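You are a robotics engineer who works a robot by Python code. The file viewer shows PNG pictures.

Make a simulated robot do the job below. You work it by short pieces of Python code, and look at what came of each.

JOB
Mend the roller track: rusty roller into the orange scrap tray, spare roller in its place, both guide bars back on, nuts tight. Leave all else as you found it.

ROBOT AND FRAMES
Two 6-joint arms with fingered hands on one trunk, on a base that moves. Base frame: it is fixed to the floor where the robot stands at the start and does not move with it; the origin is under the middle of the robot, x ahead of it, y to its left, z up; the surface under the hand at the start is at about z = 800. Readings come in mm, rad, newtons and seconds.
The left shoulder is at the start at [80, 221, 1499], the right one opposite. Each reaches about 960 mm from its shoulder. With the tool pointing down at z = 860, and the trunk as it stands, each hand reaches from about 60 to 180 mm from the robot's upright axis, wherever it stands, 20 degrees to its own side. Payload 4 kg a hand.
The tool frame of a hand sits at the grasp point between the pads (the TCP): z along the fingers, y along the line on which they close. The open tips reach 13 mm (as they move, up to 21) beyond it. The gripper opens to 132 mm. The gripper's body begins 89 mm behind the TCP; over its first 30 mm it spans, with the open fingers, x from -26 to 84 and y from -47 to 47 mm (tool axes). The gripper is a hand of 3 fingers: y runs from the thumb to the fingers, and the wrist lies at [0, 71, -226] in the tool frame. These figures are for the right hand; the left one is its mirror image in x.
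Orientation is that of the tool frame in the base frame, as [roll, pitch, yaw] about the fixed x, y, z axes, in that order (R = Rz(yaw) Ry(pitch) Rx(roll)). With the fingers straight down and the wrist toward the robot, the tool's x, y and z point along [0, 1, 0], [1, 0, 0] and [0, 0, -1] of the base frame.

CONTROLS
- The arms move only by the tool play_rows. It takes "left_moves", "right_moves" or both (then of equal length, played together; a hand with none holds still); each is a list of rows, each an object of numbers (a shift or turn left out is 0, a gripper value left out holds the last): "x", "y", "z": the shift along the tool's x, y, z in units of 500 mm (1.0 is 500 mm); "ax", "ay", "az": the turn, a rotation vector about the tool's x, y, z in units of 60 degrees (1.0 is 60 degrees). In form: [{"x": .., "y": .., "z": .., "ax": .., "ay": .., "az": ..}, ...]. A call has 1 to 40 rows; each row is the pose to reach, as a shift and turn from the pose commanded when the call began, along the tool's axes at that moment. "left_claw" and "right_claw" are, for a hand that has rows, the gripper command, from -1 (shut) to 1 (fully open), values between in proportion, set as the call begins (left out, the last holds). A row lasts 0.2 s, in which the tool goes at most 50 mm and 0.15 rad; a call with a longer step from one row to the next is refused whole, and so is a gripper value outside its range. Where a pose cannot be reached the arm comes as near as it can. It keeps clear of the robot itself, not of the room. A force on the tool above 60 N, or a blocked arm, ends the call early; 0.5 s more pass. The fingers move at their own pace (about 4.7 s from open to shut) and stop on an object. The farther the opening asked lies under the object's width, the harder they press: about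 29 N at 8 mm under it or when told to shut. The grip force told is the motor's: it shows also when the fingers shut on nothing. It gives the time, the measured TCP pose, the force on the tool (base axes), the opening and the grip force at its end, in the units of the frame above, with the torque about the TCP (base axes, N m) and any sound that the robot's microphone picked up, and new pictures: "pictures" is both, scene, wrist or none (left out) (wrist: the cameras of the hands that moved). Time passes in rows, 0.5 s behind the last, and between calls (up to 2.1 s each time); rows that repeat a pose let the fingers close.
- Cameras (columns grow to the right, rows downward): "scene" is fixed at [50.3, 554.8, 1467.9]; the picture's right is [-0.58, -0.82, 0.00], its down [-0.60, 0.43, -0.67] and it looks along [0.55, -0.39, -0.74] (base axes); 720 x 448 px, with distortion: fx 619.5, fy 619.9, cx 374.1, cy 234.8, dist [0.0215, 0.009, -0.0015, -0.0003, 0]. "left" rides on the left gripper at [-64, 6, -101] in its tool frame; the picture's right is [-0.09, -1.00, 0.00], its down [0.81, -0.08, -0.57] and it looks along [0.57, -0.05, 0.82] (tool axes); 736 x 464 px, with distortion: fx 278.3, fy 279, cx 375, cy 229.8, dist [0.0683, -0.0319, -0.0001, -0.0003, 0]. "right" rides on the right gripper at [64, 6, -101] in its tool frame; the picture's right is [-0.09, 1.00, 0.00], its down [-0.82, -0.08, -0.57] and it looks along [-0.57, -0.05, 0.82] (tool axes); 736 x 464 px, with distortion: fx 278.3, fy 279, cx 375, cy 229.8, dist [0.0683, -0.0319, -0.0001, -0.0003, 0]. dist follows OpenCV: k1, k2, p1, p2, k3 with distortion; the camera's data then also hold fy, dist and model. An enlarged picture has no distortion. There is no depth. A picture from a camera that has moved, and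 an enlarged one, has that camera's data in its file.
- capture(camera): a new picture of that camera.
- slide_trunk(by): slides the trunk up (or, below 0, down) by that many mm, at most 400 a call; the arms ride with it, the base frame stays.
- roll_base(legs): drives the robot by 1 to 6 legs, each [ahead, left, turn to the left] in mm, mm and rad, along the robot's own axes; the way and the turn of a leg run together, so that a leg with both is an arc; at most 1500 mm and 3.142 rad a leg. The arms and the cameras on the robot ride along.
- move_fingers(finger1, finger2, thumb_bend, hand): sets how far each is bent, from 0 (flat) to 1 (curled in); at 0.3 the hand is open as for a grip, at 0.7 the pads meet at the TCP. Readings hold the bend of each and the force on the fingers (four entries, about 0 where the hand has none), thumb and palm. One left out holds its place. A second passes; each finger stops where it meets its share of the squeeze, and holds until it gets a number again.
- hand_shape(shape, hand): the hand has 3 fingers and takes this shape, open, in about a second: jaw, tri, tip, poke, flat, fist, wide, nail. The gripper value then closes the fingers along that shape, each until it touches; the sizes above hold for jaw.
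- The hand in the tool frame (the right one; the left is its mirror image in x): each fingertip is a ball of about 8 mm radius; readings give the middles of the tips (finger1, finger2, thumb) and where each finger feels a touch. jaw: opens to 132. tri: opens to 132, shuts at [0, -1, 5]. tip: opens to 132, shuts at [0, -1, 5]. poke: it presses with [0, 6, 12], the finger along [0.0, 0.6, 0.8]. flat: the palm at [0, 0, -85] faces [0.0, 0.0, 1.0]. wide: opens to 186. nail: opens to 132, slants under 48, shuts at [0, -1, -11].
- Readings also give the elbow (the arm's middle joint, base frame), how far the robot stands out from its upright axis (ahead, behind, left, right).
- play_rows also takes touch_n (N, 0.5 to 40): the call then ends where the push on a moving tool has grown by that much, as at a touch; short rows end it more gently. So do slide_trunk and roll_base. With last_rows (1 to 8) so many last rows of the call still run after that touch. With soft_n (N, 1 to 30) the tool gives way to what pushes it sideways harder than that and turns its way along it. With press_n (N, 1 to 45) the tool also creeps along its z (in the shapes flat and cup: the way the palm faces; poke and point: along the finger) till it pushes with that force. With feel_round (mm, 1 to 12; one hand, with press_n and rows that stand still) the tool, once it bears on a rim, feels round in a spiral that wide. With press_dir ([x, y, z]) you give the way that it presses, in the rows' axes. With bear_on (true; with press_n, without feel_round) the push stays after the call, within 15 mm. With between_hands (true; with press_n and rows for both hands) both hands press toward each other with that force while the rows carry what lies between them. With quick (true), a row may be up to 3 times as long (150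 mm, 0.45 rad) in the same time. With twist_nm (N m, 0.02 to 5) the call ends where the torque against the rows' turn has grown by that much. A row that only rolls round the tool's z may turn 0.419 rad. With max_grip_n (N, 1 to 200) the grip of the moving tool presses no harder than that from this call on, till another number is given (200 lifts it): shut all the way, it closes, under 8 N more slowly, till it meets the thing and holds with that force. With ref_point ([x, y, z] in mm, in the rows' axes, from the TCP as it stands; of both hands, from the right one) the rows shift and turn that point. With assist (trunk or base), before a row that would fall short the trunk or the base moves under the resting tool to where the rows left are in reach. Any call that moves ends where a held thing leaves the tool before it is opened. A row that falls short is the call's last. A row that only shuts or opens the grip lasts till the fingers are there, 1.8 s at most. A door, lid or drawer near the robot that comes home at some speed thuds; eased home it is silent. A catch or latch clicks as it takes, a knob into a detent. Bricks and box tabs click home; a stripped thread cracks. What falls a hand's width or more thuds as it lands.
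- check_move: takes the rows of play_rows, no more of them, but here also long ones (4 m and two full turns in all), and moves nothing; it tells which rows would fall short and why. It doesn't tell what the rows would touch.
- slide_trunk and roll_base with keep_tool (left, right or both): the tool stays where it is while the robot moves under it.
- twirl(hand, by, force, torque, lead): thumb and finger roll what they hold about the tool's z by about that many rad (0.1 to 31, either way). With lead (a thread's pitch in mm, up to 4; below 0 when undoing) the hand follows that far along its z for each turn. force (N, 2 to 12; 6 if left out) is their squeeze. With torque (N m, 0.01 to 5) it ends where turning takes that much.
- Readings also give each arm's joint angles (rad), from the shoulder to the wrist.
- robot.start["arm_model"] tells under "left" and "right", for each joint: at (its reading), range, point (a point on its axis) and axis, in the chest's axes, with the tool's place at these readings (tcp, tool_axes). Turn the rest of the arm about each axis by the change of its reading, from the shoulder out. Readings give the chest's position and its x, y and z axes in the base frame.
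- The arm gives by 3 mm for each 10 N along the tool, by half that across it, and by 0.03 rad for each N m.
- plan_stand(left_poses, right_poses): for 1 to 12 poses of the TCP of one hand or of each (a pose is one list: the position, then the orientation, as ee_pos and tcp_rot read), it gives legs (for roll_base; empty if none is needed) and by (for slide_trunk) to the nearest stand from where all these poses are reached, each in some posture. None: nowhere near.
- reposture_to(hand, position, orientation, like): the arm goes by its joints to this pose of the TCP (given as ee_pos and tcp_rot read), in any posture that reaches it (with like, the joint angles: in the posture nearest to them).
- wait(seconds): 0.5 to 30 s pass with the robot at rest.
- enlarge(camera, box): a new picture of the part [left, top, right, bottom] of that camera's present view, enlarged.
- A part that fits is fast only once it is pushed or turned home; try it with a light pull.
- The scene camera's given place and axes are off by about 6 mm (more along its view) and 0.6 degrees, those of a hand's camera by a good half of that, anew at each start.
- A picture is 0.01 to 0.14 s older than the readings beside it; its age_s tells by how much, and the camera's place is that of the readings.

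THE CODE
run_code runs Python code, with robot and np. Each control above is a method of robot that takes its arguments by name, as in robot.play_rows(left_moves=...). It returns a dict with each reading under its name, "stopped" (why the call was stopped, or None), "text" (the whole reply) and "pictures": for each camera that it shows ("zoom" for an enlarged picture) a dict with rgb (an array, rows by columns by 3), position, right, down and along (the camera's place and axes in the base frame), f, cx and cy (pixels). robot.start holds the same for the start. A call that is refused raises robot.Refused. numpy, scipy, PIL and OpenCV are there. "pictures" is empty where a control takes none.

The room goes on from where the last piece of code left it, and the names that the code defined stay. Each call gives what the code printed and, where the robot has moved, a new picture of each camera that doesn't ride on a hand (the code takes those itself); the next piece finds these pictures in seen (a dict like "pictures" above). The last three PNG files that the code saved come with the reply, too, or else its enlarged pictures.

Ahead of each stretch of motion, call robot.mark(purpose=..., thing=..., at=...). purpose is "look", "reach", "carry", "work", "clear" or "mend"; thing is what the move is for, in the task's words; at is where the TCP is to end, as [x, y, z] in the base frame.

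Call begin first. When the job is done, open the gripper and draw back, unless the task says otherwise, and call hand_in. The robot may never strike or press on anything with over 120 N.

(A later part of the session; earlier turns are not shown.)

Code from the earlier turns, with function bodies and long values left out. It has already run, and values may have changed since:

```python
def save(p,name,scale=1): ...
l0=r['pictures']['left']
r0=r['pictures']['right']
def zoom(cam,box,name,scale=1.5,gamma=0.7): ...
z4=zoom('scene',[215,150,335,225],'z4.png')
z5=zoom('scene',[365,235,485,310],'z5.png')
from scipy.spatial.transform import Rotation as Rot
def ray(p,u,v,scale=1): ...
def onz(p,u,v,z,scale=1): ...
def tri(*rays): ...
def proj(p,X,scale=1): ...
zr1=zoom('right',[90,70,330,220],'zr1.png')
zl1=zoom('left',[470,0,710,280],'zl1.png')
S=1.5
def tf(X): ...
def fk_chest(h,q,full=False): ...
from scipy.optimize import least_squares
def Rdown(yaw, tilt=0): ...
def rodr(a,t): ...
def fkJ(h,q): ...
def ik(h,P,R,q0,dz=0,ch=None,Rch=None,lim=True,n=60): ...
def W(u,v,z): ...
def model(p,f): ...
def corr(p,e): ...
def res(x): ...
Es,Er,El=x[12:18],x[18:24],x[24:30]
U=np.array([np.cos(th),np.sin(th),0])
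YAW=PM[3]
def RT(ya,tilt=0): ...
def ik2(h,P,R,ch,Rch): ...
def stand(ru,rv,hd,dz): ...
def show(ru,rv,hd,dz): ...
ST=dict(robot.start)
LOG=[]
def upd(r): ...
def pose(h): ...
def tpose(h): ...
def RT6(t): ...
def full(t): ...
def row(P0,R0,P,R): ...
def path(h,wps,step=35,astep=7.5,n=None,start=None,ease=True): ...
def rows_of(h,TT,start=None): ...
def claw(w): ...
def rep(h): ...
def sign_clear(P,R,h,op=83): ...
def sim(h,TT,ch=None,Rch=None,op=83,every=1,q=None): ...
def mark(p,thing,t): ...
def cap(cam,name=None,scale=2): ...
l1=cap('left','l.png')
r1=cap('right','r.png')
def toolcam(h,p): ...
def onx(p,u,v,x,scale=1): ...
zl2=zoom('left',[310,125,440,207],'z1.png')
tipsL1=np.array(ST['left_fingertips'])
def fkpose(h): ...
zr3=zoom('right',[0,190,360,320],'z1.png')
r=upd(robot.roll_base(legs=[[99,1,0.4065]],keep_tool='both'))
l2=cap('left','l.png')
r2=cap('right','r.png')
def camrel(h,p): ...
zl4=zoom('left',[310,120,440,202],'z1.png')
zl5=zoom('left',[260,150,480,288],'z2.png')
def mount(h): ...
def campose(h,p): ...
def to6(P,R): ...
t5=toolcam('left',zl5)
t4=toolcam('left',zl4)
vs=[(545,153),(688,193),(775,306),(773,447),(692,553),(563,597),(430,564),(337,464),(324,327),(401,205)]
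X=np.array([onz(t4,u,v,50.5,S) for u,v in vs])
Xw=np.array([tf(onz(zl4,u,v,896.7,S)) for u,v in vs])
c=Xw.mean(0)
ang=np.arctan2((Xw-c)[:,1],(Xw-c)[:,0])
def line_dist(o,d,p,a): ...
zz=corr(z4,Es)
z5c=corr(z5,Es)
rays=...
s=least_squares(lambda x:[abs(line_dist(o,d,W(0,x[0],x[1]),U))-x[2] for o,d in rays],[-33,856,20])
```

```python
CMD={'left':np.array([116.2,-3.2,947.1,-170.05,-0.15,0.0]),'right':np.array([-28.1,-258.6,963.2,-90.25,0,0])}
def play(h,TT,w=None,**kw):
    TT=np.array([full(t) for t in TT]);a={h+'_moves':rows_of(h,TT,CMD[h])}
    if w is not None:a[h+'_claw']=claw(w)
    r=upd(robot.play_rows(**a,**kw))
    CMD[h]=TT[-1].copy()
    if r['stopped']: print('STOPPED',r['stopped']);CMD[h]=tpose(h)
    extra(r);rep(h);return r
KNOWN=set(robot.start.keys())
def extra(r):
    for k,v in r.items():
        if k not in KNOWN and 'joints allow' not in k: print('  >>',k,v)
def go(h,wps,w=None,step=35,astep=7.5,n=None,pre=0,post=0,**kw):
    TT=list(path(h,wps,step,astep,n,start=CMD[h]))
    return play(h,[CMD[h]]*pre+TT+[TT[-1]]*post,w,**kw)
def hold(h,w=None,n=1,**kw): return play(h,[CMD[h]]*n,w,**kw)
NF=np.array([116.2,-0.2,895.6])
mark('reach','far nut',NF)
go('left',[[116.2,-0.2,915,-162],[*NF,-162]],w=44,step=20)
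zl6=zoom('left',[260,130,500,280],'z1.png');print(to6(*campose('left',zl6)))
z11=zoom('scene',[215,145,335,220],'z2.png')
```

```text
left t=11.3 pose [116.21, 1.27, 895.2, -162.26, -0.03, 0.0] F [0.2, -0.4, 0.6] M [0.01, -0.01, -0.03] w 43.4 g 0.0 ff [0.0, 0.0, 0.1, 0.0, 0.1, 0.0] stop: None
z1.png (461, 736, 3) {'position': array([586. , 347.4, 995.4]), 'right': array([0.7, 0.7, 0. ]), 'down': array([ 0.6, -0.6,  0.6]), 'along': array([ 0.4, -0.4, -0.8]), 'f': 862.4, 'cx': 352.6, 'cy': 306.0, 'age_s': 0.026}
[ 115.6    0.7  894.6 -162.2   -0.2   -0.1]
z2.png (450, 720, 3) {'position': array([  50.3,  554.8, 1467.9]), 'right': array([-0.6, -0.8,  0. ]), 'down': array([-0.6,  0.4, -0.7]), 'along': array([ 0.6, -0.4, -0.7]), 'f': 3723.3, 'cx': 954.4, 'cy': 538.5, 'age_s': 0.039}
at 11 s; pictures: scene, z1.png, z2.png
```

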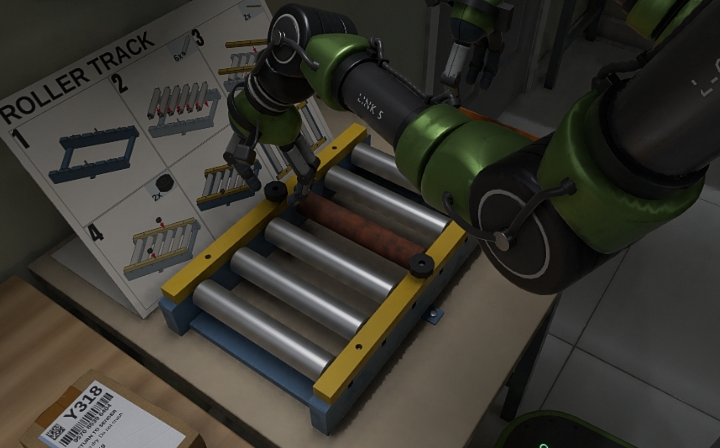

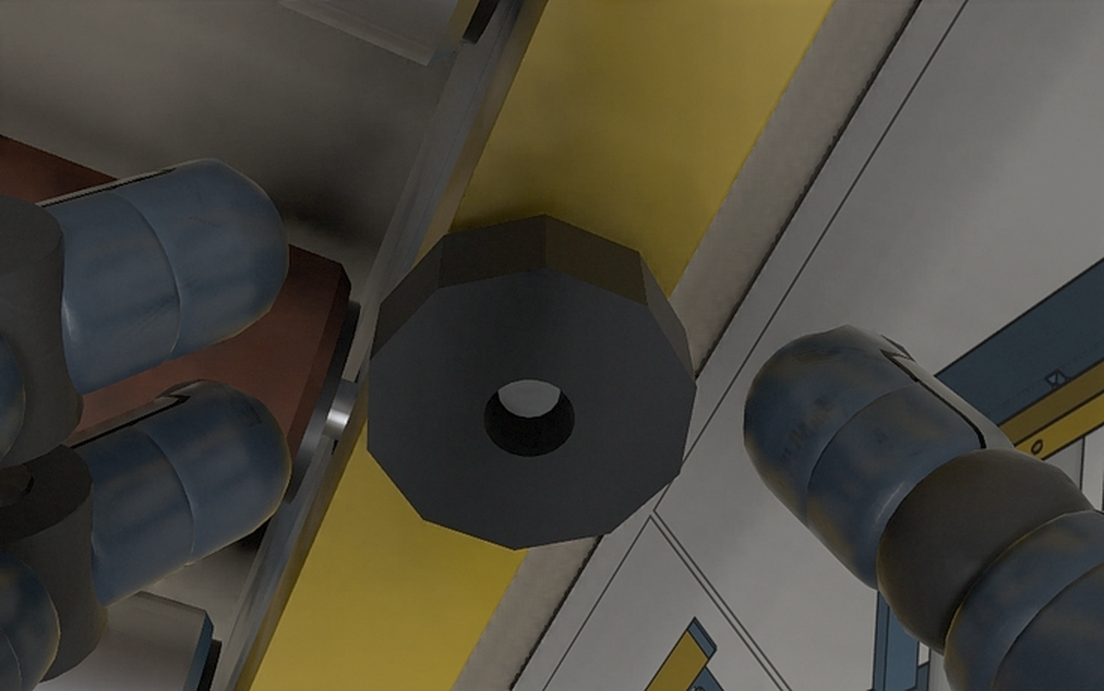

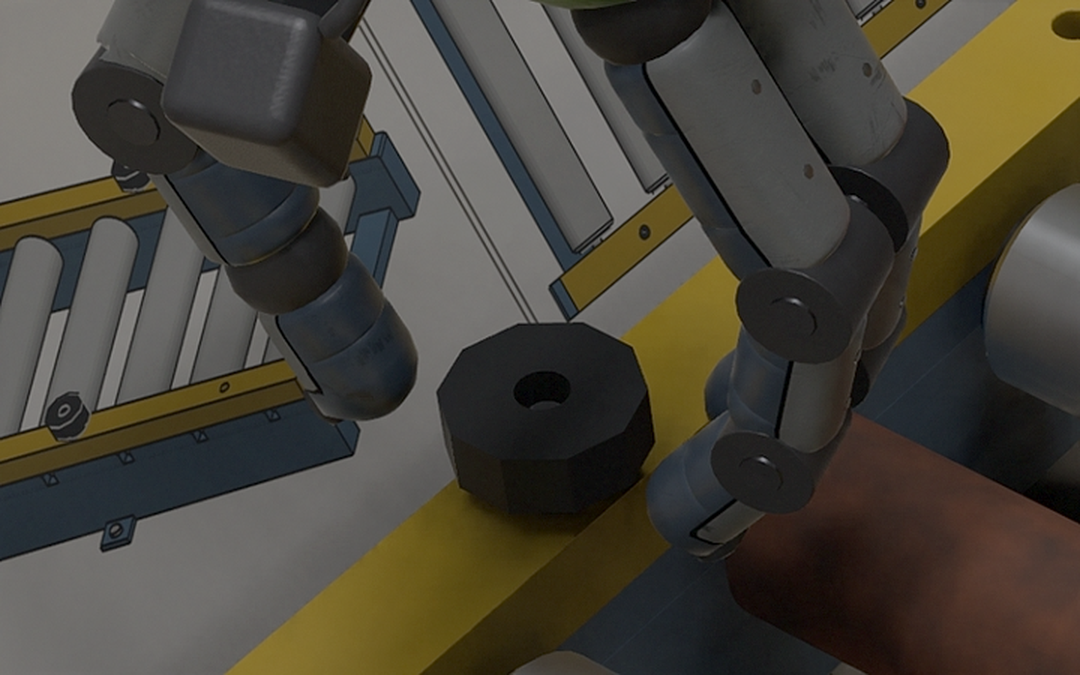

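```python
RN=15.77
def nutfit(t,vs,scale=S,R=RN):
    def f(z):
        X=np.array([onz(t,u,v,z,scale) for u,v in vs]);c=X.mean(0);return X,c,np.linalg.norm(X-c,axis=1).mean()
    z0=t['position'][2]+np.sign(t['along'][2])*100;X,c,r=f(z0);z=t['position'][2]+(z0-t['position'][2])*R/r;X,c,r=f(z)
    ang=np.arctan2((X-c)[:,1],(X-c)[:,0]);return c,np.degrees(np.angle(np.exp(10j*ang).mean())/10),np.linalg.norm(X-c,axis=1).std()
t6=toolcam('left',zl6)
print(nutfit(t6,[(546,267),(646,305),(696,385),(681,472),(610,534),(514,550),(423,518),(367,447),(371,358),(440,287)]))
print(nutfit(t4,vs))
print(ST['left_fingertips'],proj(t6,ST['left_fingertips'],S))
zz=corr(z11,Es);Rr=RT6(CMD['left']);Pp=W(*CMD['left'][:3])
print(proj(zz,[Pp+Rr@t for t in ST['left_fingertips']],S),proj(zz,W(116.2,-0.2,896.7),S))
```

```text
(array([ 1.8, -0.2,  0.1]), np.float64(0.21801972341843334), np.float64(0.11053223464995415))
(array([-2.1,  0.2, 51.1]), np.float64(-7.794257967953272), np.float64(0.04178363187601948))
[[-12.0, 30.0, 5.3], [12.0, 29.6, 5.1], [-0.6, -31.4, 3.3]] [[207.4 230.3]
 [222.9 452. ]
 [857.2 403.5]]
[[706.  513.2]
 [761.9 406.9]
 [357.  373.3]] [[546.2 389.9]]
at 11 s; pictures: none, as the robot has not moved
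```

```python
NF=np.array([117.4,-0.5,894.3])
mark('work','far nut',NF)
r=play('left',[[*NF,-162]]*5+[[*NF,-160],[*NF,-157],[*NF,-154]],w=18)
print(r['text'])
zl7=zoom('left',[260,130,500,280],'z1.png')
```

```text
>> left_touch [[-6.4, 12.5, 2.9], [10.2, 14.9, 3.9], [2.4, -14.1, 2.0]]
left t=13.4 pose [117.32, 3.74, 891.3, -154.01, 0.15, 0.0] F [-0.5, 4.4, -0.1] M [-0.07, 0.05, -0.01] w 26.6 g 28.3 ff [10.9, 14.0, 0.0, 0.1, 24.9, 0.1] stop: None
clock: 13.4
left_ee_pos: [630.9, 303.9, 891.3]
left_tcp_rot: [3.139, 0.0, -0.767]
left_wrist_force: [-2.0, 4.0, -0.1]
left_torque: [-0.08, 0.02, -0.01]
left_gripper_width: 26.6
left_gripper_force: 28.3
left_shape: jaw
left_bend: [0.66, 0.63, 0.62]
left_finger forces: [10.9, 14.0, 0.0, 0.1, 24.9, 0.1]
left_fingertips: [[-11.7, 15.7, 3.6], [11.5, 19.8, 4.0], [0.3, -20.0, 1.8]]
left_touch: [[-6.4, 12.5, 2.9], [10.2, 14.9, 3.9], [2.4, -14.1, 2.0]]
left_joint angles: [-0.412, 0.321, 0.0, 1.257, -0.546, -1.117, -2.201]
left_elbow: [235.0, 255.3, 1155.2]
right_ee_pos: [583.9, 8.4, 962.6]
right_tcp_rot: [3.14, -0.002, 0.346]
right_wrist_force: [-1.3, 0.1, -0.9]
right_torque: [0.02, -0.02, 0.0]
right_gripper_width: 49.1
right_gripper_force: 0.1
right_shape: jaw
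right_bend: [0.55, 0.55, 0.55]
right_finger forces: [0.0, 0.1, 0.0, 0.0, 0.0, 0.0]
right_fingertips: [[12.0, 32.1, 5.0], [-12.1, 31.7, 4.8], [0.5, -33.2, 4.4]]
right_joint angles: [0.147, -0.042, 0.0, 1.916, 0.731, -1.855, 1.702]
right_elbow: [276.3, -145.6, 1122.5]
left joints allow a turn about the tool's z of: [0.524, -1.92]
trunk travel left (down, up): [-752.0, 88.0]
robot x, y, heading: [96.4, 22.1, 0.404]
stands out: [666.0, 290.0, 315.0, 330.0]
chest position: [100.1, 21.8, 1499.2]
chest axes: [[0.9196, 0.3929, -0.0023], [-0.3929, 0.9196, 0.0], [0.0021, 0.0009, 1.0]]
z1.png (461, 736, 3) {'position': array([581.5, 342.6, 994.1]), 'right': array([0.6, 0.8, 0. ]), 'down': array([ 0.6, -0.5,  0.6]), 'along': array([ 0.5, -0.4, -0.8]), 'f': 862.4, 'cx': 352.6, 'cy': 306.0, 'age_s': 0.018}
at 13 s; pictures: scene, z1.png
```

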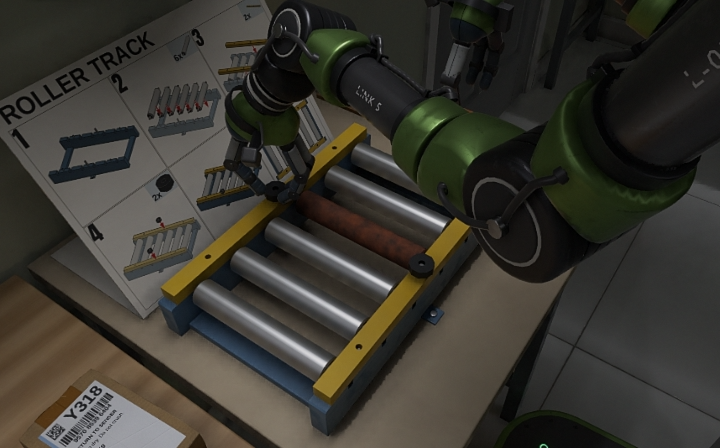

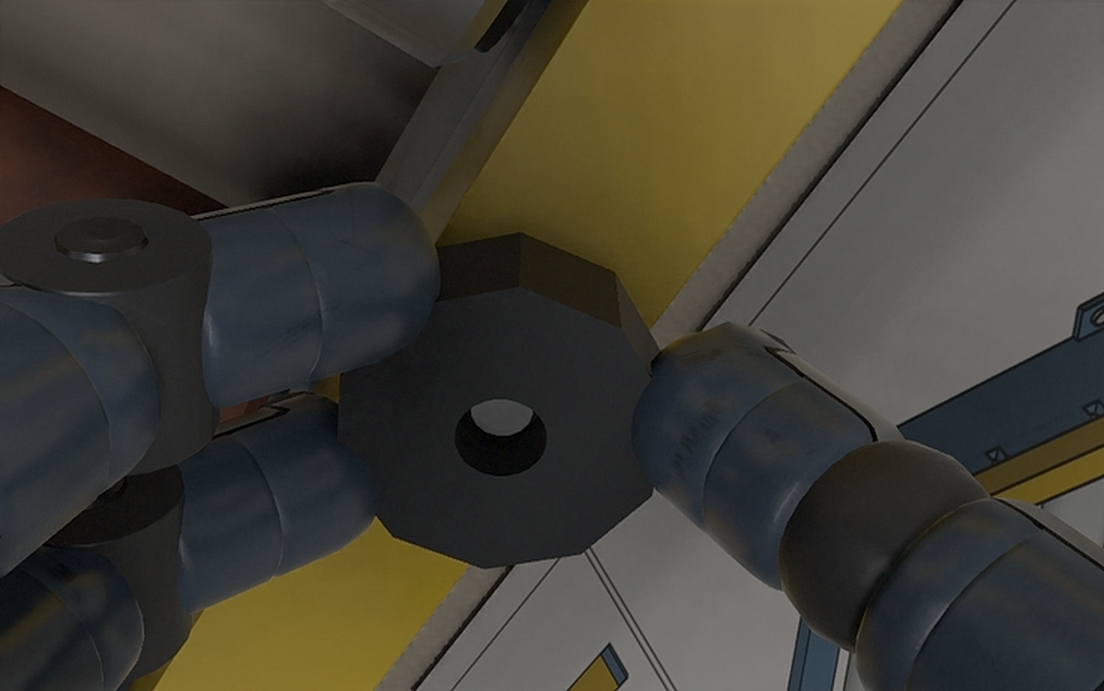

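```python
def nutfit2(t,pts,scale=S,R=RN,c0=(0,0,0),hole=None):
    # pts: any subset of top-face vertices
    def f(x):
        a=np.radians(x[3]+36*np.arange(10));X=np.c_[x[0]+R*np.cos(a),x[1]+R*np.sin(a),np.full(10,x[2])];uv=proj(t,X,scale)
        r=[uv[np.argmin(np.linalg.norm(uv-p,axis=1))]-p for p in np.array(pts,float)]
        if hole is not None:r.append(proj(t,x[:3],scale)[0]-hole)
        return np.concatenate(r)
    if hole is not None:c0=onz(t,*hole,c0[2],scale)
    s=min((least_squares(f,[*c0,a]) for a in (-12,0,12)),key=lambda s:s.cost);return s.x.round(2).tolist(),round(float(np.sqrt(np.mean(s.fun**2))),2)
t7=toolcam('left',zl7)
print(nutfit2(t7,[(521,287),(622,327),(584,554),(486,569),(392,536),(337,463),(341,375)],hole=(501,436.5)))
print(to6(*campose('left',zl7)),tf(fkpose('left')[0]))
for L in LOG:
    P,R=fk_chest('left',L['left_joint angles']);print(L['clock'],P,L['chest position'])
def circ(T):
    T=np.array(T)[:,:2];A=2*(T[1:]-T[0]);b=(T[1:]**2).sum(1)-(T[0]**2).sum();c=np.linalg.solve(A,b);return c,np.linalg.norm(T[0]-c)
print(circ(ST['left_fingertips']),circ(ST['left_touch']))
```

```text
([2.78, 2.31, -2.13, 1.4], 1.07)
[ 117.8    2.   893.2 -153.9   -0.    -0.1] [114.5   1.3 895.3]
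5.6 [ 625.1  298.7 -548.6] [2.6, 1.0, 1499.2]
9.6 [ 596.5   43.5 -548.9] [99.3, 20.5, 1499.0]
11.3 [ 596.    47.2 -600.6] [99.4, 20.6, 1499.0]
13.4 [ 597.4   48.5 -602.5] [100.1, 21.8, 1499.2]
(array([2.9, 0.7]), np.float64(20.905655061970208)) (array([3.7, 1.1]), np.float64(15.250678196894848))
at 13 s; pictures: none, as the robot has not moved
```

```python
def rz(a): a=np.radians(a);return np.array([[np.cos(a),-np.sin(a)],[np.sin(a),np.cos(a)]])
def arc(t0,c,da,dz,astep=12):
    n=int(np.ceil(abs(da)/astep+1.1));w=np.ones(n)
    if n>=3:w[0]=.5;w[-1]=.4
    k=np.cumsum(w)/w.sum();o=t0[:2]-np.array(c[:2])
    return [np.r_[np.array(c[:2])+rz(da*f)@o,t0[2]+dz*f,t0[3]+da*f,t0[4:]] for f in k]
CH=np.array([99.6,21.0,1499.1]);RCH=np.array([[0.9196,0.3928,-0.0021],[-0.3928,0.9196,0.0003],[0.0021,0.0006,1.0]]).T
def fk6(h,L=None,dz=0):
    L=ST if L is None else L
    P,R=fk_chest(h,L[h+'_joint angles']);return to6(RCH@P+CH+[0,0,dz],RCH@R).round(2)
NF=np.array([117.8,-1.7,894.3])
r=play('left',arc(CMD['left'],NF,92,0.7,8));print(fk6('left'),circ(ST['left_fingertips']))
zl8=zoom('left',[260,130,500,280],'z1.png')
z12=zoom('scene',[215,145,335,220],'z2.png')
```

```text
>> left_touch [[-7.0, 13.0, 3.8], [9.9, 15.4, 4.4], [2.3, -14.2, 3.3]]
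left t=16.3 pose [113.55, 0.11, 892.1, -62.45, -0.26, -0.11] F [-8.0, 0.4, 0.2] M [-0.08, 0.02, -0.09] w 26.7 g 29.3 ff [11.8, 13.9, 0.1, 0.0, 27.8, 0.0] stop: None
[111.2  -2.  894.3 -62.4  -0.2  -0.2] (array([2.9, 0.8]), np.float64(20.89838700263135))
z1.png (461, 736, 3) {'position': array([590.2, 245.1, 992.7]), 'right': array([-0.8,  0.6,  0. ]), 'down': array([0.5, 0.7, 0.6]), 'along': array([ 0.3,  0.5, -0.8]), 'f': 862.4, 'cx': 352.6, 'cy': 306.0, 'age_s': 0.046}
z2.png (450, 720, 3) {'position': array([  50.3,  554.8, 1467.9]), 'right': array([-0.6, -0.8,  0. ]), 'down': array([-0.6,  0.4, -0.7]), 'along': array([ 0.6, -0.4, -0.7]), 'f': 3723.3, 'cx': 954.4, 'cy': 538.5, 'age_s': 0.025}
at 16 s; pictures: scene, z1.png, z2.png
```

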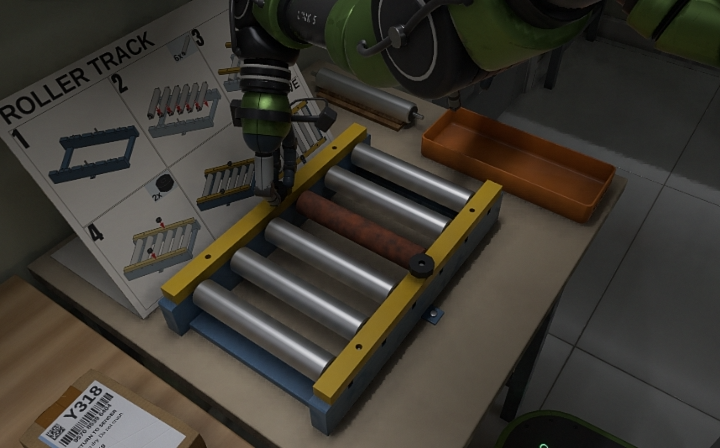

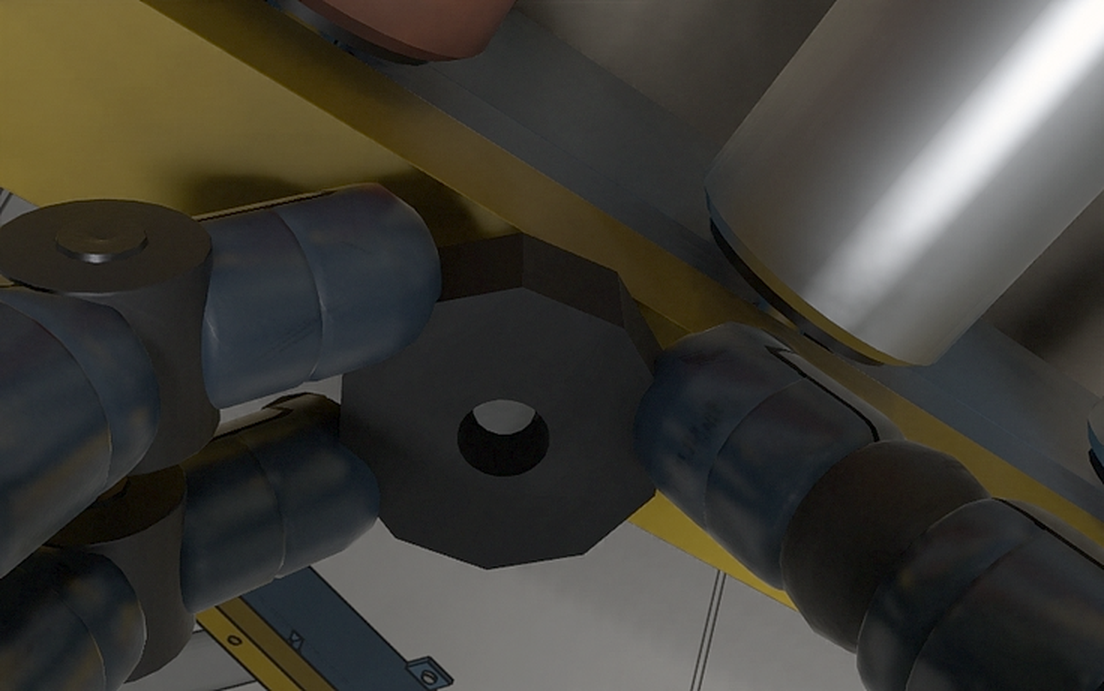

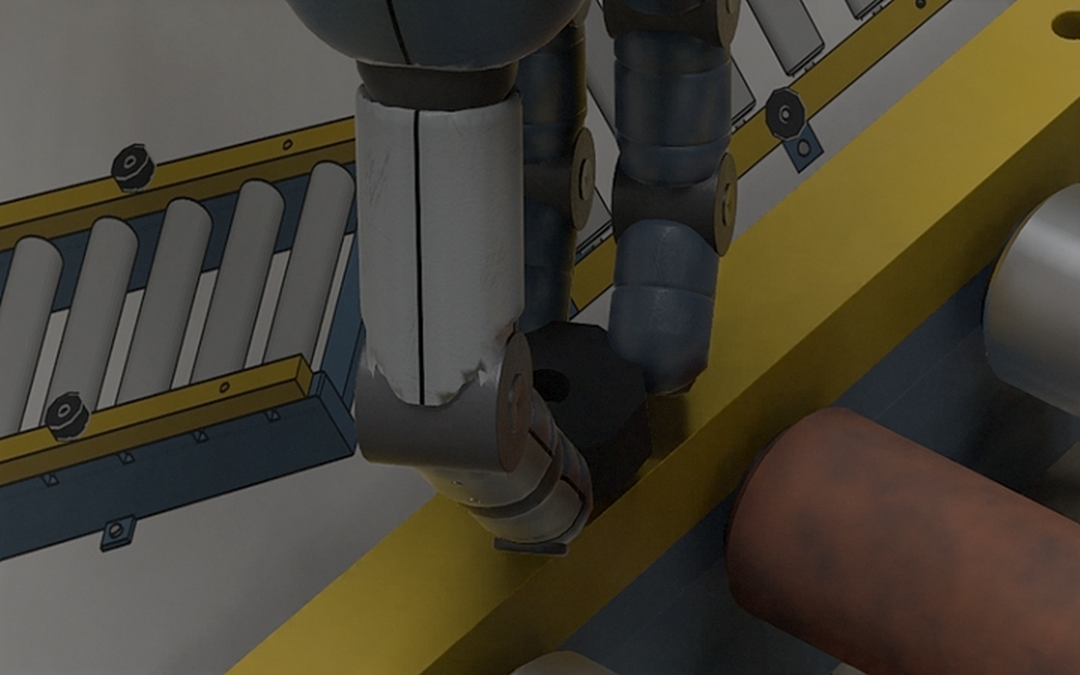

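```python
z13=zoom('scene',[300,55,440,143],'z3.png')
NF=np.array([118.0,-1.7,894.3])
turned={'F':100.,'N':0.}
def back(c,z,y0,h='left',w=41):
    t0=CMD[h].copy();t1=np.r_[c[0],c[1],z,t0[3:]]
    return play(h,[t1]*3+arc(t1,c,y0-t0[3],0,16),w=w)
def undo_stroke(c,y1,lift,h='left',w=21):
    t0=CMD[h].copy();A=arc(t0,c,y1-t0[3],0,12)
    for t in A:t[2]+=lift*0.6
    A[-1][2]=t0[2]+lift
    return play(h,[t0]*3+A,w=w)
back(NF,894.6,-180)
zl9=zoom('left',[260,130,500,280],'z1.png');print(fk6('left'))
z14=zoom('scene',[215,145,335,220],'z2.png')
undo_stroke(NF,-60,1.8);turned['F']+=120;print(fk6('left'),circ(ST['left_fingertips']))
```

```text
z3.png (450, 720, 3) {'position': array([  50.3,  554.8, 1467.9]), 'right': array([-0.6, -0.8,  0. ]), 'down': array([-0.6,  0.4, -0.7]), 'along': array([ 0.6, -0.4, -0.7]), 'f': 3185.4, 'cx': 381.0, 'cy': 921.0, 'age_s': 0.025}
left t=19.3 pose [119.28, -0.81, 892.4, -180.02, -0.02, 0.11] F [-0.4, -0.3, 0.5] M [-0.03, -0.04, -0.01] w 40.2 g 0.1 ff [0.0, 0.1, 0.0, 0.1, 0.0, 0.0] stop: None
z1.png (461, 736, 3) {'position': array([606.9, 360.1, 994.8]), 'right': array([0.9, 0.4, 0. ]), 'down': array([ 0.4, -0.7,  0.6]), 'along': array([ 0.2, -0.5, -0.8]), 'f': 862.4, 'cx': 352.6, 'cy': 306.0, 'age_s': 0.041}
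[ 116.    -0.8  895.6 -180.    -0.3    0.2]
z2.png (450, 720, 3) {'position': array([  50.3,  554.8, 1467.9]), 'right': array([-0.6, -0.8,  0. ]), 'down': array([-0.6,  0.4, -0.7]), 'along': array([ 0.6, -0.4, -0.7]), 'f': 3723.3, 'cx': 954.4, 'cy': 538.5, 'age_s': 0.02}
  >> left_touch [[-7.5, 14.6, 5.1], [8.5, 14.3, 5.3], [-1.1, -15.6, 4.6]]
left t=23.4 pose [116.43, 0.12, 894.3, -59.99, -0.61, -0.23] F [-5.4, -0.5, -0.9] M [0.01, 0.02, -0.04] w 24.5 g 14.0 ff [7.3, 4.9, 0.1, 0.0, 13.4, 0.0] stop: None
[113.6  -0.9 896.6 -60.   -0.5  -0.5] (array([0.1, 0.8]), np.float64(21.54611717965983))
at 23 s; pictures: scene, z3.png, z1.png, z2.png
```

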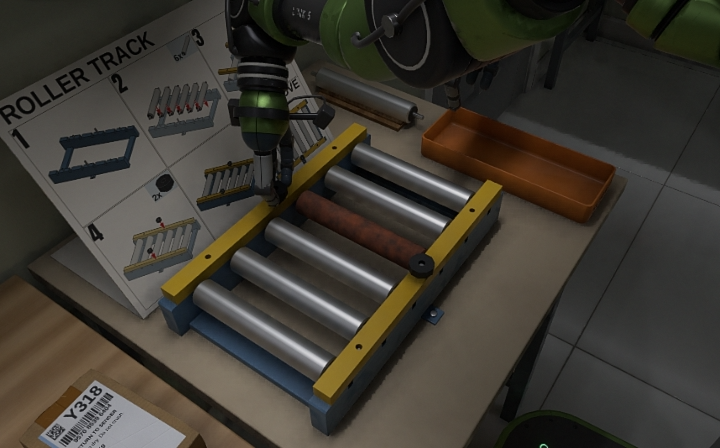

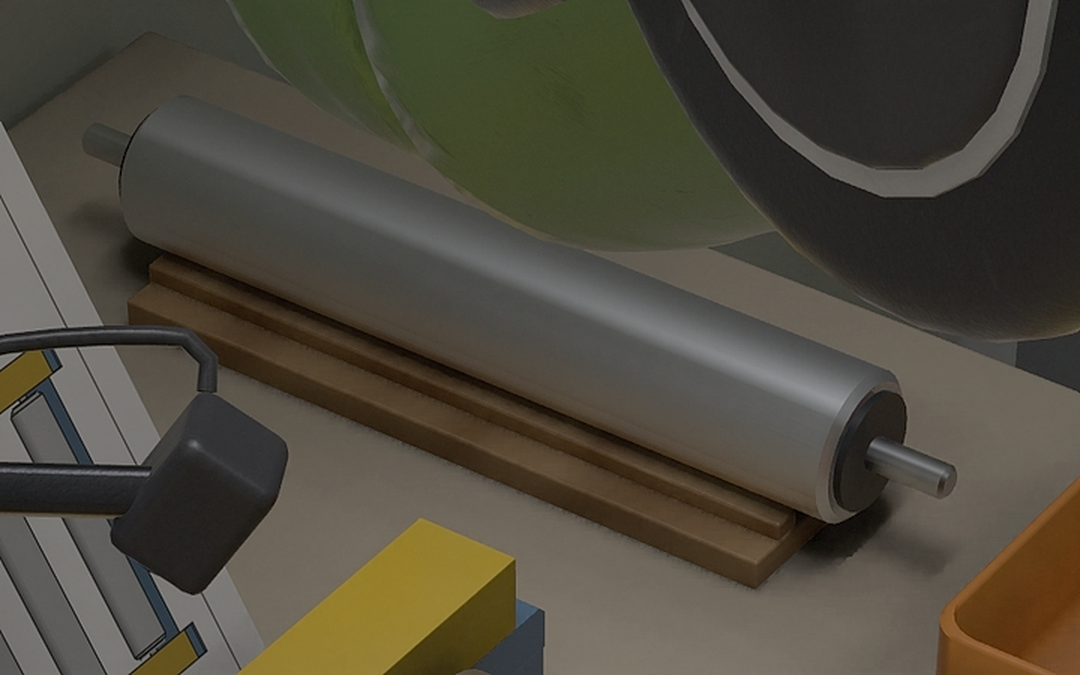

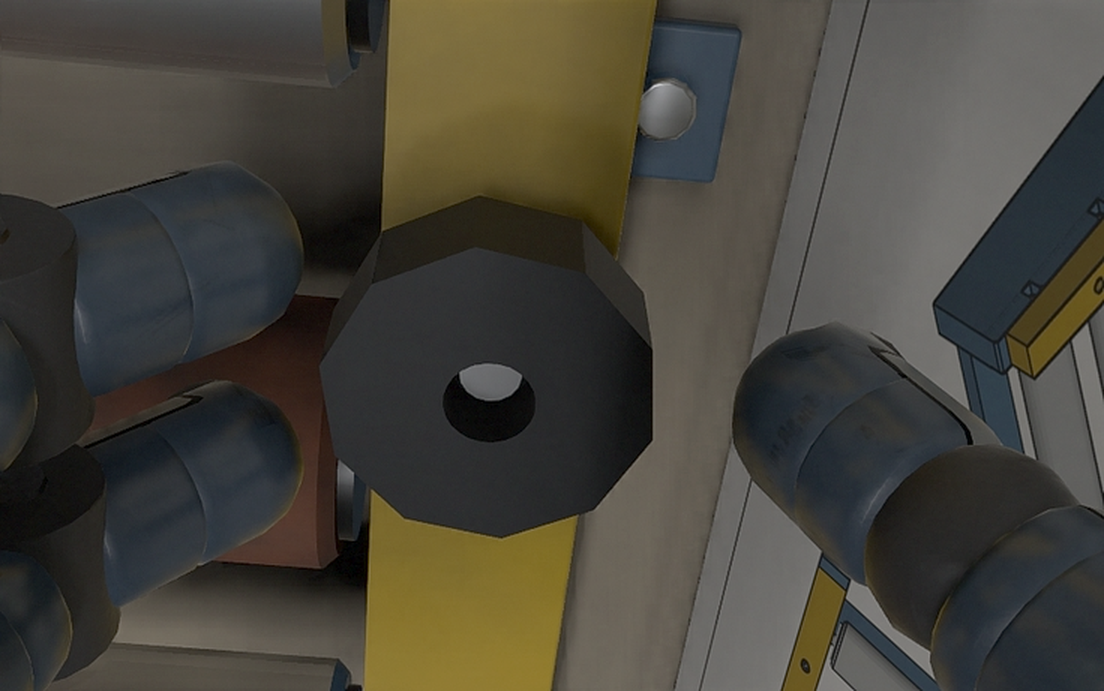

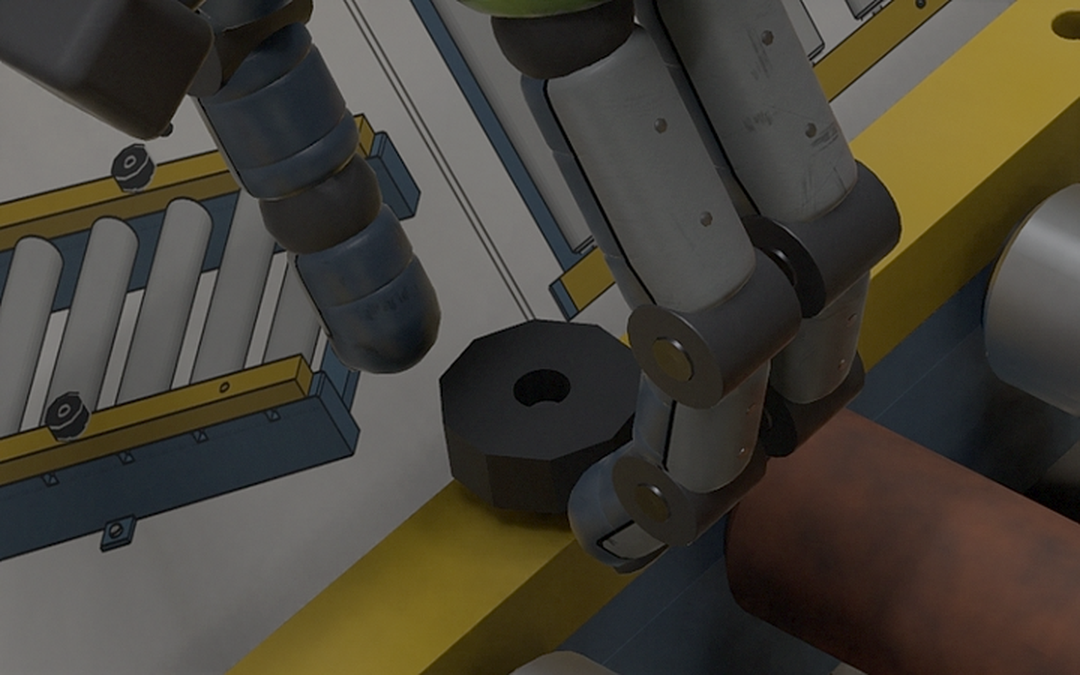

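```python
NF=np.array([117.1,-1.7,894.3])
for i in range(3):
    back(NF,894.3+1.5*turned['F']/360,-180)
    zl9=zoom('left',[260,130,500,280],'z1.png');z14=zoom('scene',[215,145,335,220],'z2.png');tpic=turned['F']
    r=undo_stroke(NF,-60,3.2);turned['F']+=120;print(turned,fk6('left'),ST['left_fingertips'])
    if r['stopped'] or r['left_wrist_force'][2]>-1.8:break
print(tpic)
zl10=zoom('left',[260,130,500,280],'z3.png')
```

```text
left t=26.3 pose [118.72, -0.29, 894.4, -179.91, -0.38, 0.29] F [-0.2, 0.2, 0.1] M [0.02, 0.02, 0.03] w 41.5 g 0.1 ff [0.0, 0.1, 0.0, 0.1, 0.0, 0.0] stop: None
z1.png (461, 736, 3) {'position': array([605.2, 357.9, 996.1]), 'right': array([0.9, 0.4, 0. ]), 'down': array([ 0.3, -0.7,  0.6]), 'along': array([ 0.3, -0.5, -0.8]), 'f': 862.4, 'cx': 352.6, 'cy': 306.0, 'age_s': 0.036}
z2.png (450, 720, 3) {'position': array([  50.3,  554.8, 1467.9]), 'right': array([-0.6, -0.8,  0. ]), 'down': array([-0.6,  0.4, -0.7]), 'along': array([ 0.6, -0.4, -0.7]), 'f': 3723.3, 'cx': 954.4, 'cy': 538.5, 'age_s': 0.015}
  >> left_touch [[-9.5, 14.2, 4.1], [7.4, 13.4, 4.2], [-0.1, -13.5, 2.1]]
left t=30.6 pose [115.86, 0.33, 893.8, -59.99, -0.32, -0.17] F [-3.0, 0.7, -3.4] M [-0.0, -0.01, -0.04] w 25.9 g 17.6 ff [7.6, 6.8, 0.0, 0.0, 16.1, 0.0] stop: None
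{'F': 340.0, 'N': 0.0} [112.5  -0.7 896.8 -60.   -0.2  -0.5] [[-12.2, 18.5, 3.9], [12.3, 18.3, 3.9], [0.3, -20.4, 3.1]]
left t=33.4 pose [118.01, -0.78, 895.7, -179.91, -0.09, 0.11] F [0.3, -0.1, -0.3] M [-0.01, -0.01, 0.02] w 41.2 g 0.2 ff [0.0, 0.1, 0.0, 0.0, 0.0, 0.0] stop: None
z1.png (461, 736, 3) {'position': array([605.2, 357.8, 997.7]), 'right': array([0.9, 0.4, 0. ]), 'down': array([ 0.4, -0.7,  0.6]), 'along': array([ 0.2, -0.5, -0.8]), 'f': 862.4, 'cx': 352.6, 'cy': 306.0, 'age_s': 0.047}
z2.png (450, 720, 3) {'position': array([  50.3,  554.8, 1467.9]), 'right': array([-0.6, -0.8,  0. ]), 'down': array([-0.6,  0.4, -0.7]), 'along': array([ 0.6, -0.4, -0.7]), 'f': 3723.3, 'cx': 954.4, 'cy': 538.5, 'age_s': 0.026}
  >> left_touch [[-8.3, 14.3, 3.7], [7.5, 16.6, 4.2], [1.2, -13.6, 2.6]]
left t=37.6 pose [117.09, 1.05, 895.0, -59.93, -0.03, 0.0] F [-2.0, 1.3, -5.2] M [-0.01, -0.04, -0.02] w 26.5 g 19.8 ff [8.9, 6.9, 0.0, 0.0, 17.0, 0.0] stop: None
{'F': 460.0, 'N': 0.0} [112.9  -0.5 898.  -60.   -0.   -0.3] [[-11.9, 18.9, 4.0], [11.7, 20.1, 4.1], [-0.2, -19.9, 3.4]]
left t=40.6 pose [117.72, -0.14, 894.4, -180.02, -0.21, 0.29] F [-0.0, -0.1, 0.6] M [0.02, 0.02, 0.0] w 42.0 g 0.0 ff [0.0, 0.1, 0.1, 0.0, 0.0, 0.0] stop: None
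z1.png (461, 736, 3) {'position': array([605.3, 356.9, 996.4]), 'right': array([0.9, 0.4, 0. ]), 'down': array([ 0.3, -0.7,  0.6]), 'along': array([ 0.2, -0.5, -0.8]), 'f': 862.4, 'cx': 352.6, 'cy': 306.0, 'age_s': 0.026}
z2.png (450, 720, 3) {'position': array([  50.3,  554.8, 1467.9]), 'right': array([-0.6, -0.8,  0. ]), 'down': array([-0.6,  0.4, -0.7]), 'along': array([ 0.6, -0.4, -0.7]), 'f': 3723.3, 'cx': 954.4, 'cy': 538.5, 'age_s': 0.038}
  >> left_touch [[-8.1, 15.6, 4.7], [8.7, 13.6, 4.5], [-0.9, -14.8, 2.7]]
left t=44.7 pose [116.86, 1.88, 895.9, -59.99, 0.03, -0.11] F [-2.0, 3.5, -3.5] M [-0.06, -0.01, -0.04] w 26.3 g 19.0 ff [8.2, 7.6, 0.0, 0.0, 18.0, 0.0] stop: None
{'F': 580.0, 'N': 0.0} [112.9  -0.6 898.4 -60.    0.1  -0.4] [[-12.0, 19.4, 4.4], [11.8, 19.0, 3.9], [0.0, -20.4, 3.2]]
460.0
z3.png (461, 736, 3) {'position': array([594. , 246.4, 998. ]), 'right': array([-0.8,  0.6,  0. ]), 'down': array([0.5, 0.7, 0.6]), 'along': array([ 0.3,  0.5, -0.8]), 'f': 862.4, 'cx': 352.6, 'cy': 306.0, 'age_s': 0.042}
at 45 s; pictures: scene, z1.png, z2.png, z3.png
```

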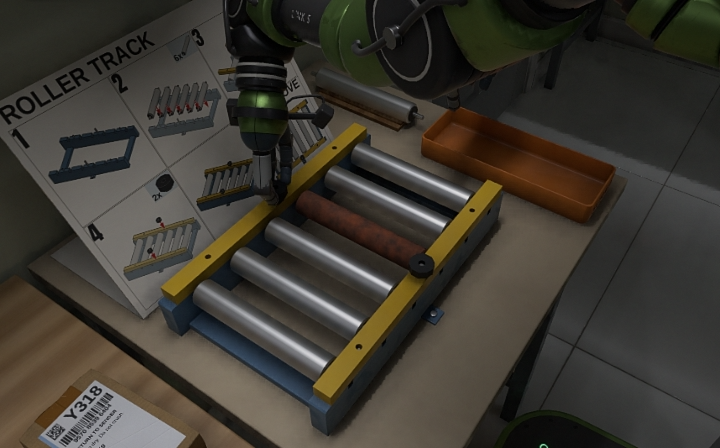

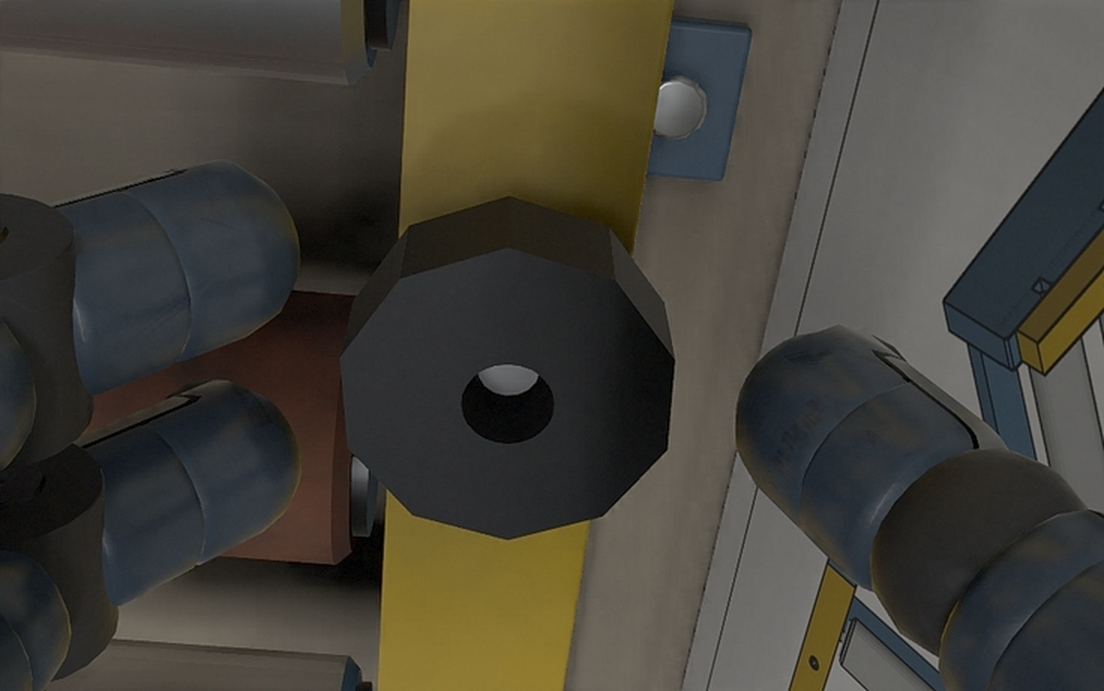

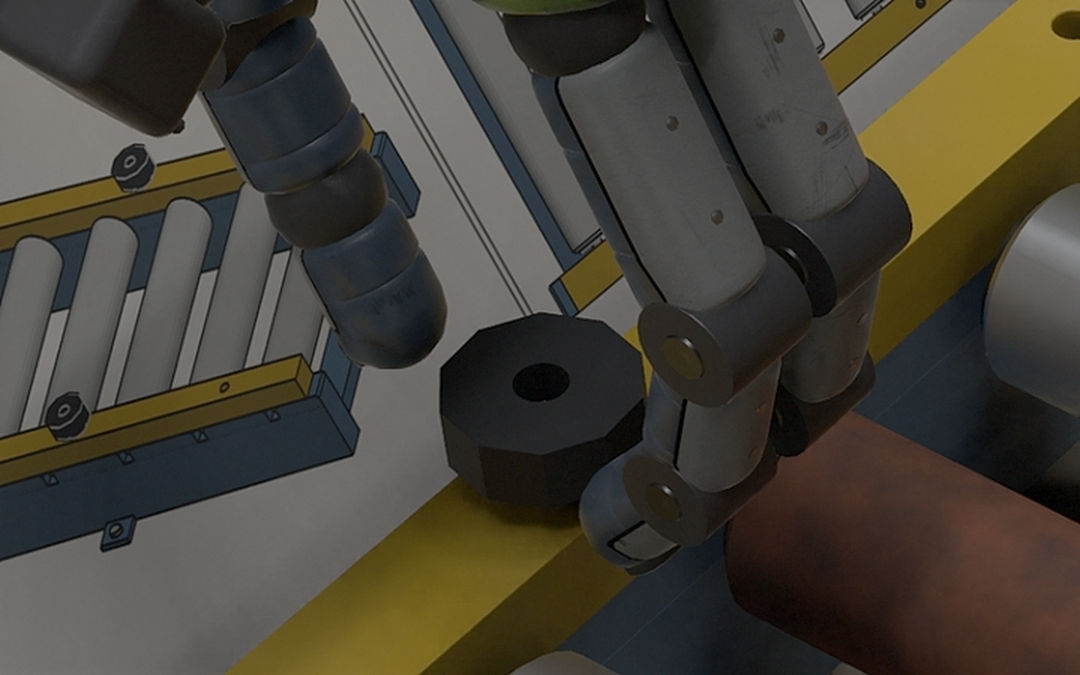

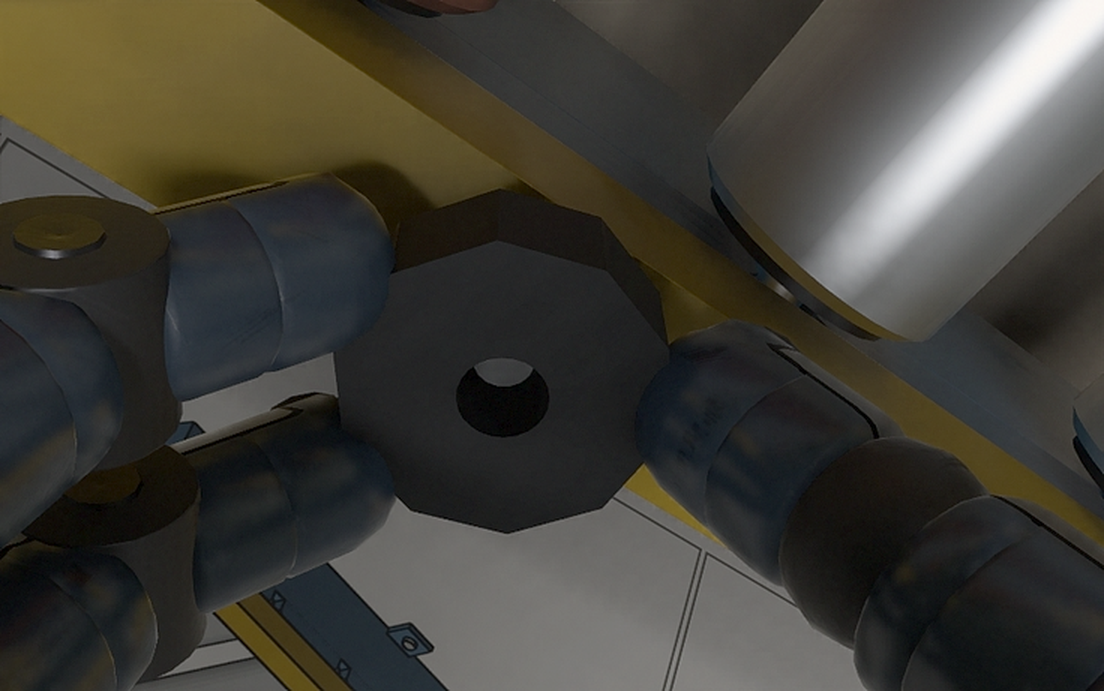

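```python
def zoom(cam,box,name,scale=1.5,gamma=0.7):
    r=robot.enlarge(camera=cam,box=box); p=r['pictures']['zoom']
    q=dict(p); q['rgb']=255*(np.asarray(p['rgb'])/255.)**gamma
    if name: save(q,name,scale)
    return p
for i in range(8):
    r=back(NF,894.3+1.5*turned['F']/360,-180)
    if r['stopped']:break
    zl9=zoom('left',[260,130,500,280],'z1.png');z14=zoom('scene',[215,145,335,220],'z2.png');tpic=turned['F']
    r=undo_stroke(NF,-60,3.4);turned['F']+=120;print(turned,fk6('left'),ST['left_fingertips'])
    if r['stopped'] or r['left_wrist_force'][2]>-1.8:break
print(tpic)
zl10=zoom('left',[260,130,500,280],'z3.png')
```

```text
left t=47.6 pose [118.74, -0.83, 896.1, -179.97, -0.21, 0.34] F [0.1, 0.7, -0.4] M [0.01, 0.01, -0.02] w 41.4 g 0.0 ff [0.0, 0.0, 0.0, 0.0, 0.1, 0.1] stop: None
  >> left_touch [[-7.6, 14.3, 5.4], [8.5, 13.2, 5.1], [0.1, -14.3, 4.2]]
left t=51.9 pose [116.8, -0.01, 895.8, -60.16, 0.03, -0.23] F [-2.4, 0.8, -2.5] M [-0.0, -0.04, -0.01] w 23.6 g 9.5 ff [4.9, 2.6, 0.0, 0.0, 9.6, 0.0] stop: None
{'F': 700.0, 'N': 0.0} [113.5  -0.5 899.  -60.1   0.1  -0.4] [[-12.2, 18.9, 5.1], [12.0, 19.2, 6.1], [0.2, -19.5, 4.3]]
left t=54.8 pose [118.26, -0.97, 896.0, -179.79, -0.21, -0.17] F [0.0, 0.3, -0.5] M [-0.02, 0.02, 0.01] w 40.3 g 0.0 ff [0.0, 0.0, 0.0, 0.0, 0.0, 0.1] stop: None
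  >> left_touch [[-9.6, 12.5, 3.3], [8.1, 14.7, 5.1], [0.7, -14.7, 2.2]]
left t=58.9 pose [116.51, 0.94, 896.0, -59.76, -0.03, -0.34] F [-2.1, 0.2, -6.0] M [-0.02, -0.0, -0.03] w 25.9 g 17.2 ff [7.0, 6.2, 0.0, 0.0, 13.9, 0.0] stop: None
{'F': 820.0, 'N': 0.0} [112.5  -1.4 899.5 -59.8  -0.   -0.5] [[-11.6, 18.0, 3.7], [12.1, 19.6, 5.1], [-0.6, -21.7, 3.6]]
left t=61.9 pose [118.65, 0.38, 897.3, -180.25, -0.09, 0.29] F [0.2, 1.3, -0.8] M [0.03, 0.03, 0.0] w 41.7 g 0.0 ff [0.0, 0.0, 0.0, 0.1, 0.0, 0.1] stop: None
  >> left_touch [[-7.9, 14.5, 4.9], [9.6, 14.3, 4.6], [2.3, -14.3, 3.2]]
left t=66.2 pose [115.15, -0.16, 898.3, -60.22, 0.03, 0.17] F [-5.7, 1.6, -3.1] M [0.02, -0.01, 0.0] w 25.8 g 16.4 ff [6.6, 7.3, 0.0, 0.0, 16.5, 0.0] stop: None
{'F': 940.0, 'N': 0.0} [111.2  -1.7 899.  -60.2  -0.   -0.1] [[-12.1, 19.3, 5.1], [11.9, 19.9, 4.9], [0.2, -19.8, 2.8]]
left t=69.1 pose [116.78, -0.65, 897.1, -179.91, -0.21, -0.11] F [0.0, 0.0, 0.2] M [0.0, 0.01, 0.01] w 42.7 g 0.0 ff [0.0, 0.0, 0.1, 0.0, 0.0, 0.1] stop: None
  >> left_touch [[-8.0, 13.4, 3.9], [9.3, 14.2, 4.4], [0.2, -13.8, 3.1]]
left t=73.5 pose [116.77, 1.06, 897.9, -59.87, 0.03, -0.23] F [-1.6, -1.0, -7.1] M [-0.01, 0.01, 0.0] w 26.7 g 19.7 ff [8.6, 8.8, 0.1, 0.0, 15.7, 0.0] stop: None
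{'F': 1060.0, 'N': 0.0} [112.7  -0.2 900.4 -59.8   0.1  -0.6] [[-12.4, 18.2, 3.5], [11.5, 17.6, 3.9], [-0.8, -19.9, 2.3]]
left t=76.3 pose [118.0, -0.24, 896.4, -179.79, -0.09, 0.0] F [-0.7, -0.6, 0.5] M [0.01, -0.04, 0.0] w 40.6 g 0.1 ff [0.1, 0.0, 0.0, 0.1, 0.0, 0.0] stop: None
  >> left_touch [[-9.3, 13.3, 4.6], [7.8, 13.8, 5.3], [1.3, -15.3, 4.0]]
left t=80.7 pose [116.66, -0.39, 898.9, -59.76, -0.26, -0.17] F [-2.3, 1.5, -4.2] M [0.02, 0.0, -0.04] w 23.7 g 10.3 ff [4.9, 4.0, 0.1, 0.0, 10.5, 0.0] stop: None
{'F': 1180.0, 'N': 0.0} [113.3  -1.6 901.1 -59.7  -0.2  -0.4] [[-12.2, 17.8, 4.9], [12.1, 19.9, 4.9], [0.2, -20.8, 4.2]]
left t=83.7 pose [118.88, 0.72, 898.0, -179.91, -0.03, 0.23] F [0.4, 0.1, 0.1] M [-0.02, -0.05, 0.02] w 41.0 g 0.1 ff [0.0, 0.0, 0.0, 0.1, 0.0, 0.0] stop: None
  >> left_touch [[-8.9, 13.7, 3.5], [10.0, 15.0, 3.7], [2.4, -14.4, 3.2]]
left t=87.8 pose [116.38, -0.29, 899.2, -60.05, 0.09, -0.11] F [-5.7, 2.3, 0.4] M [-0.05, 0.02, -0.05] w 27.7 g 24.0 ff [9.3, 9.6, 0.1, 0.0, 21.6, 0.0] stop: None
{'F': 1300.0, 'N': 0.0} [112.3  -2.1 900.2 -60.2   0.3  -0.3] [[-12.0, 18.1, 4.3], [11.6, 20.3, 3.4], [-0.1, -20.2, 3.1]]
1180.0
at 88 s; pictures: scene, z1.png, z2.png, z3.png
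```

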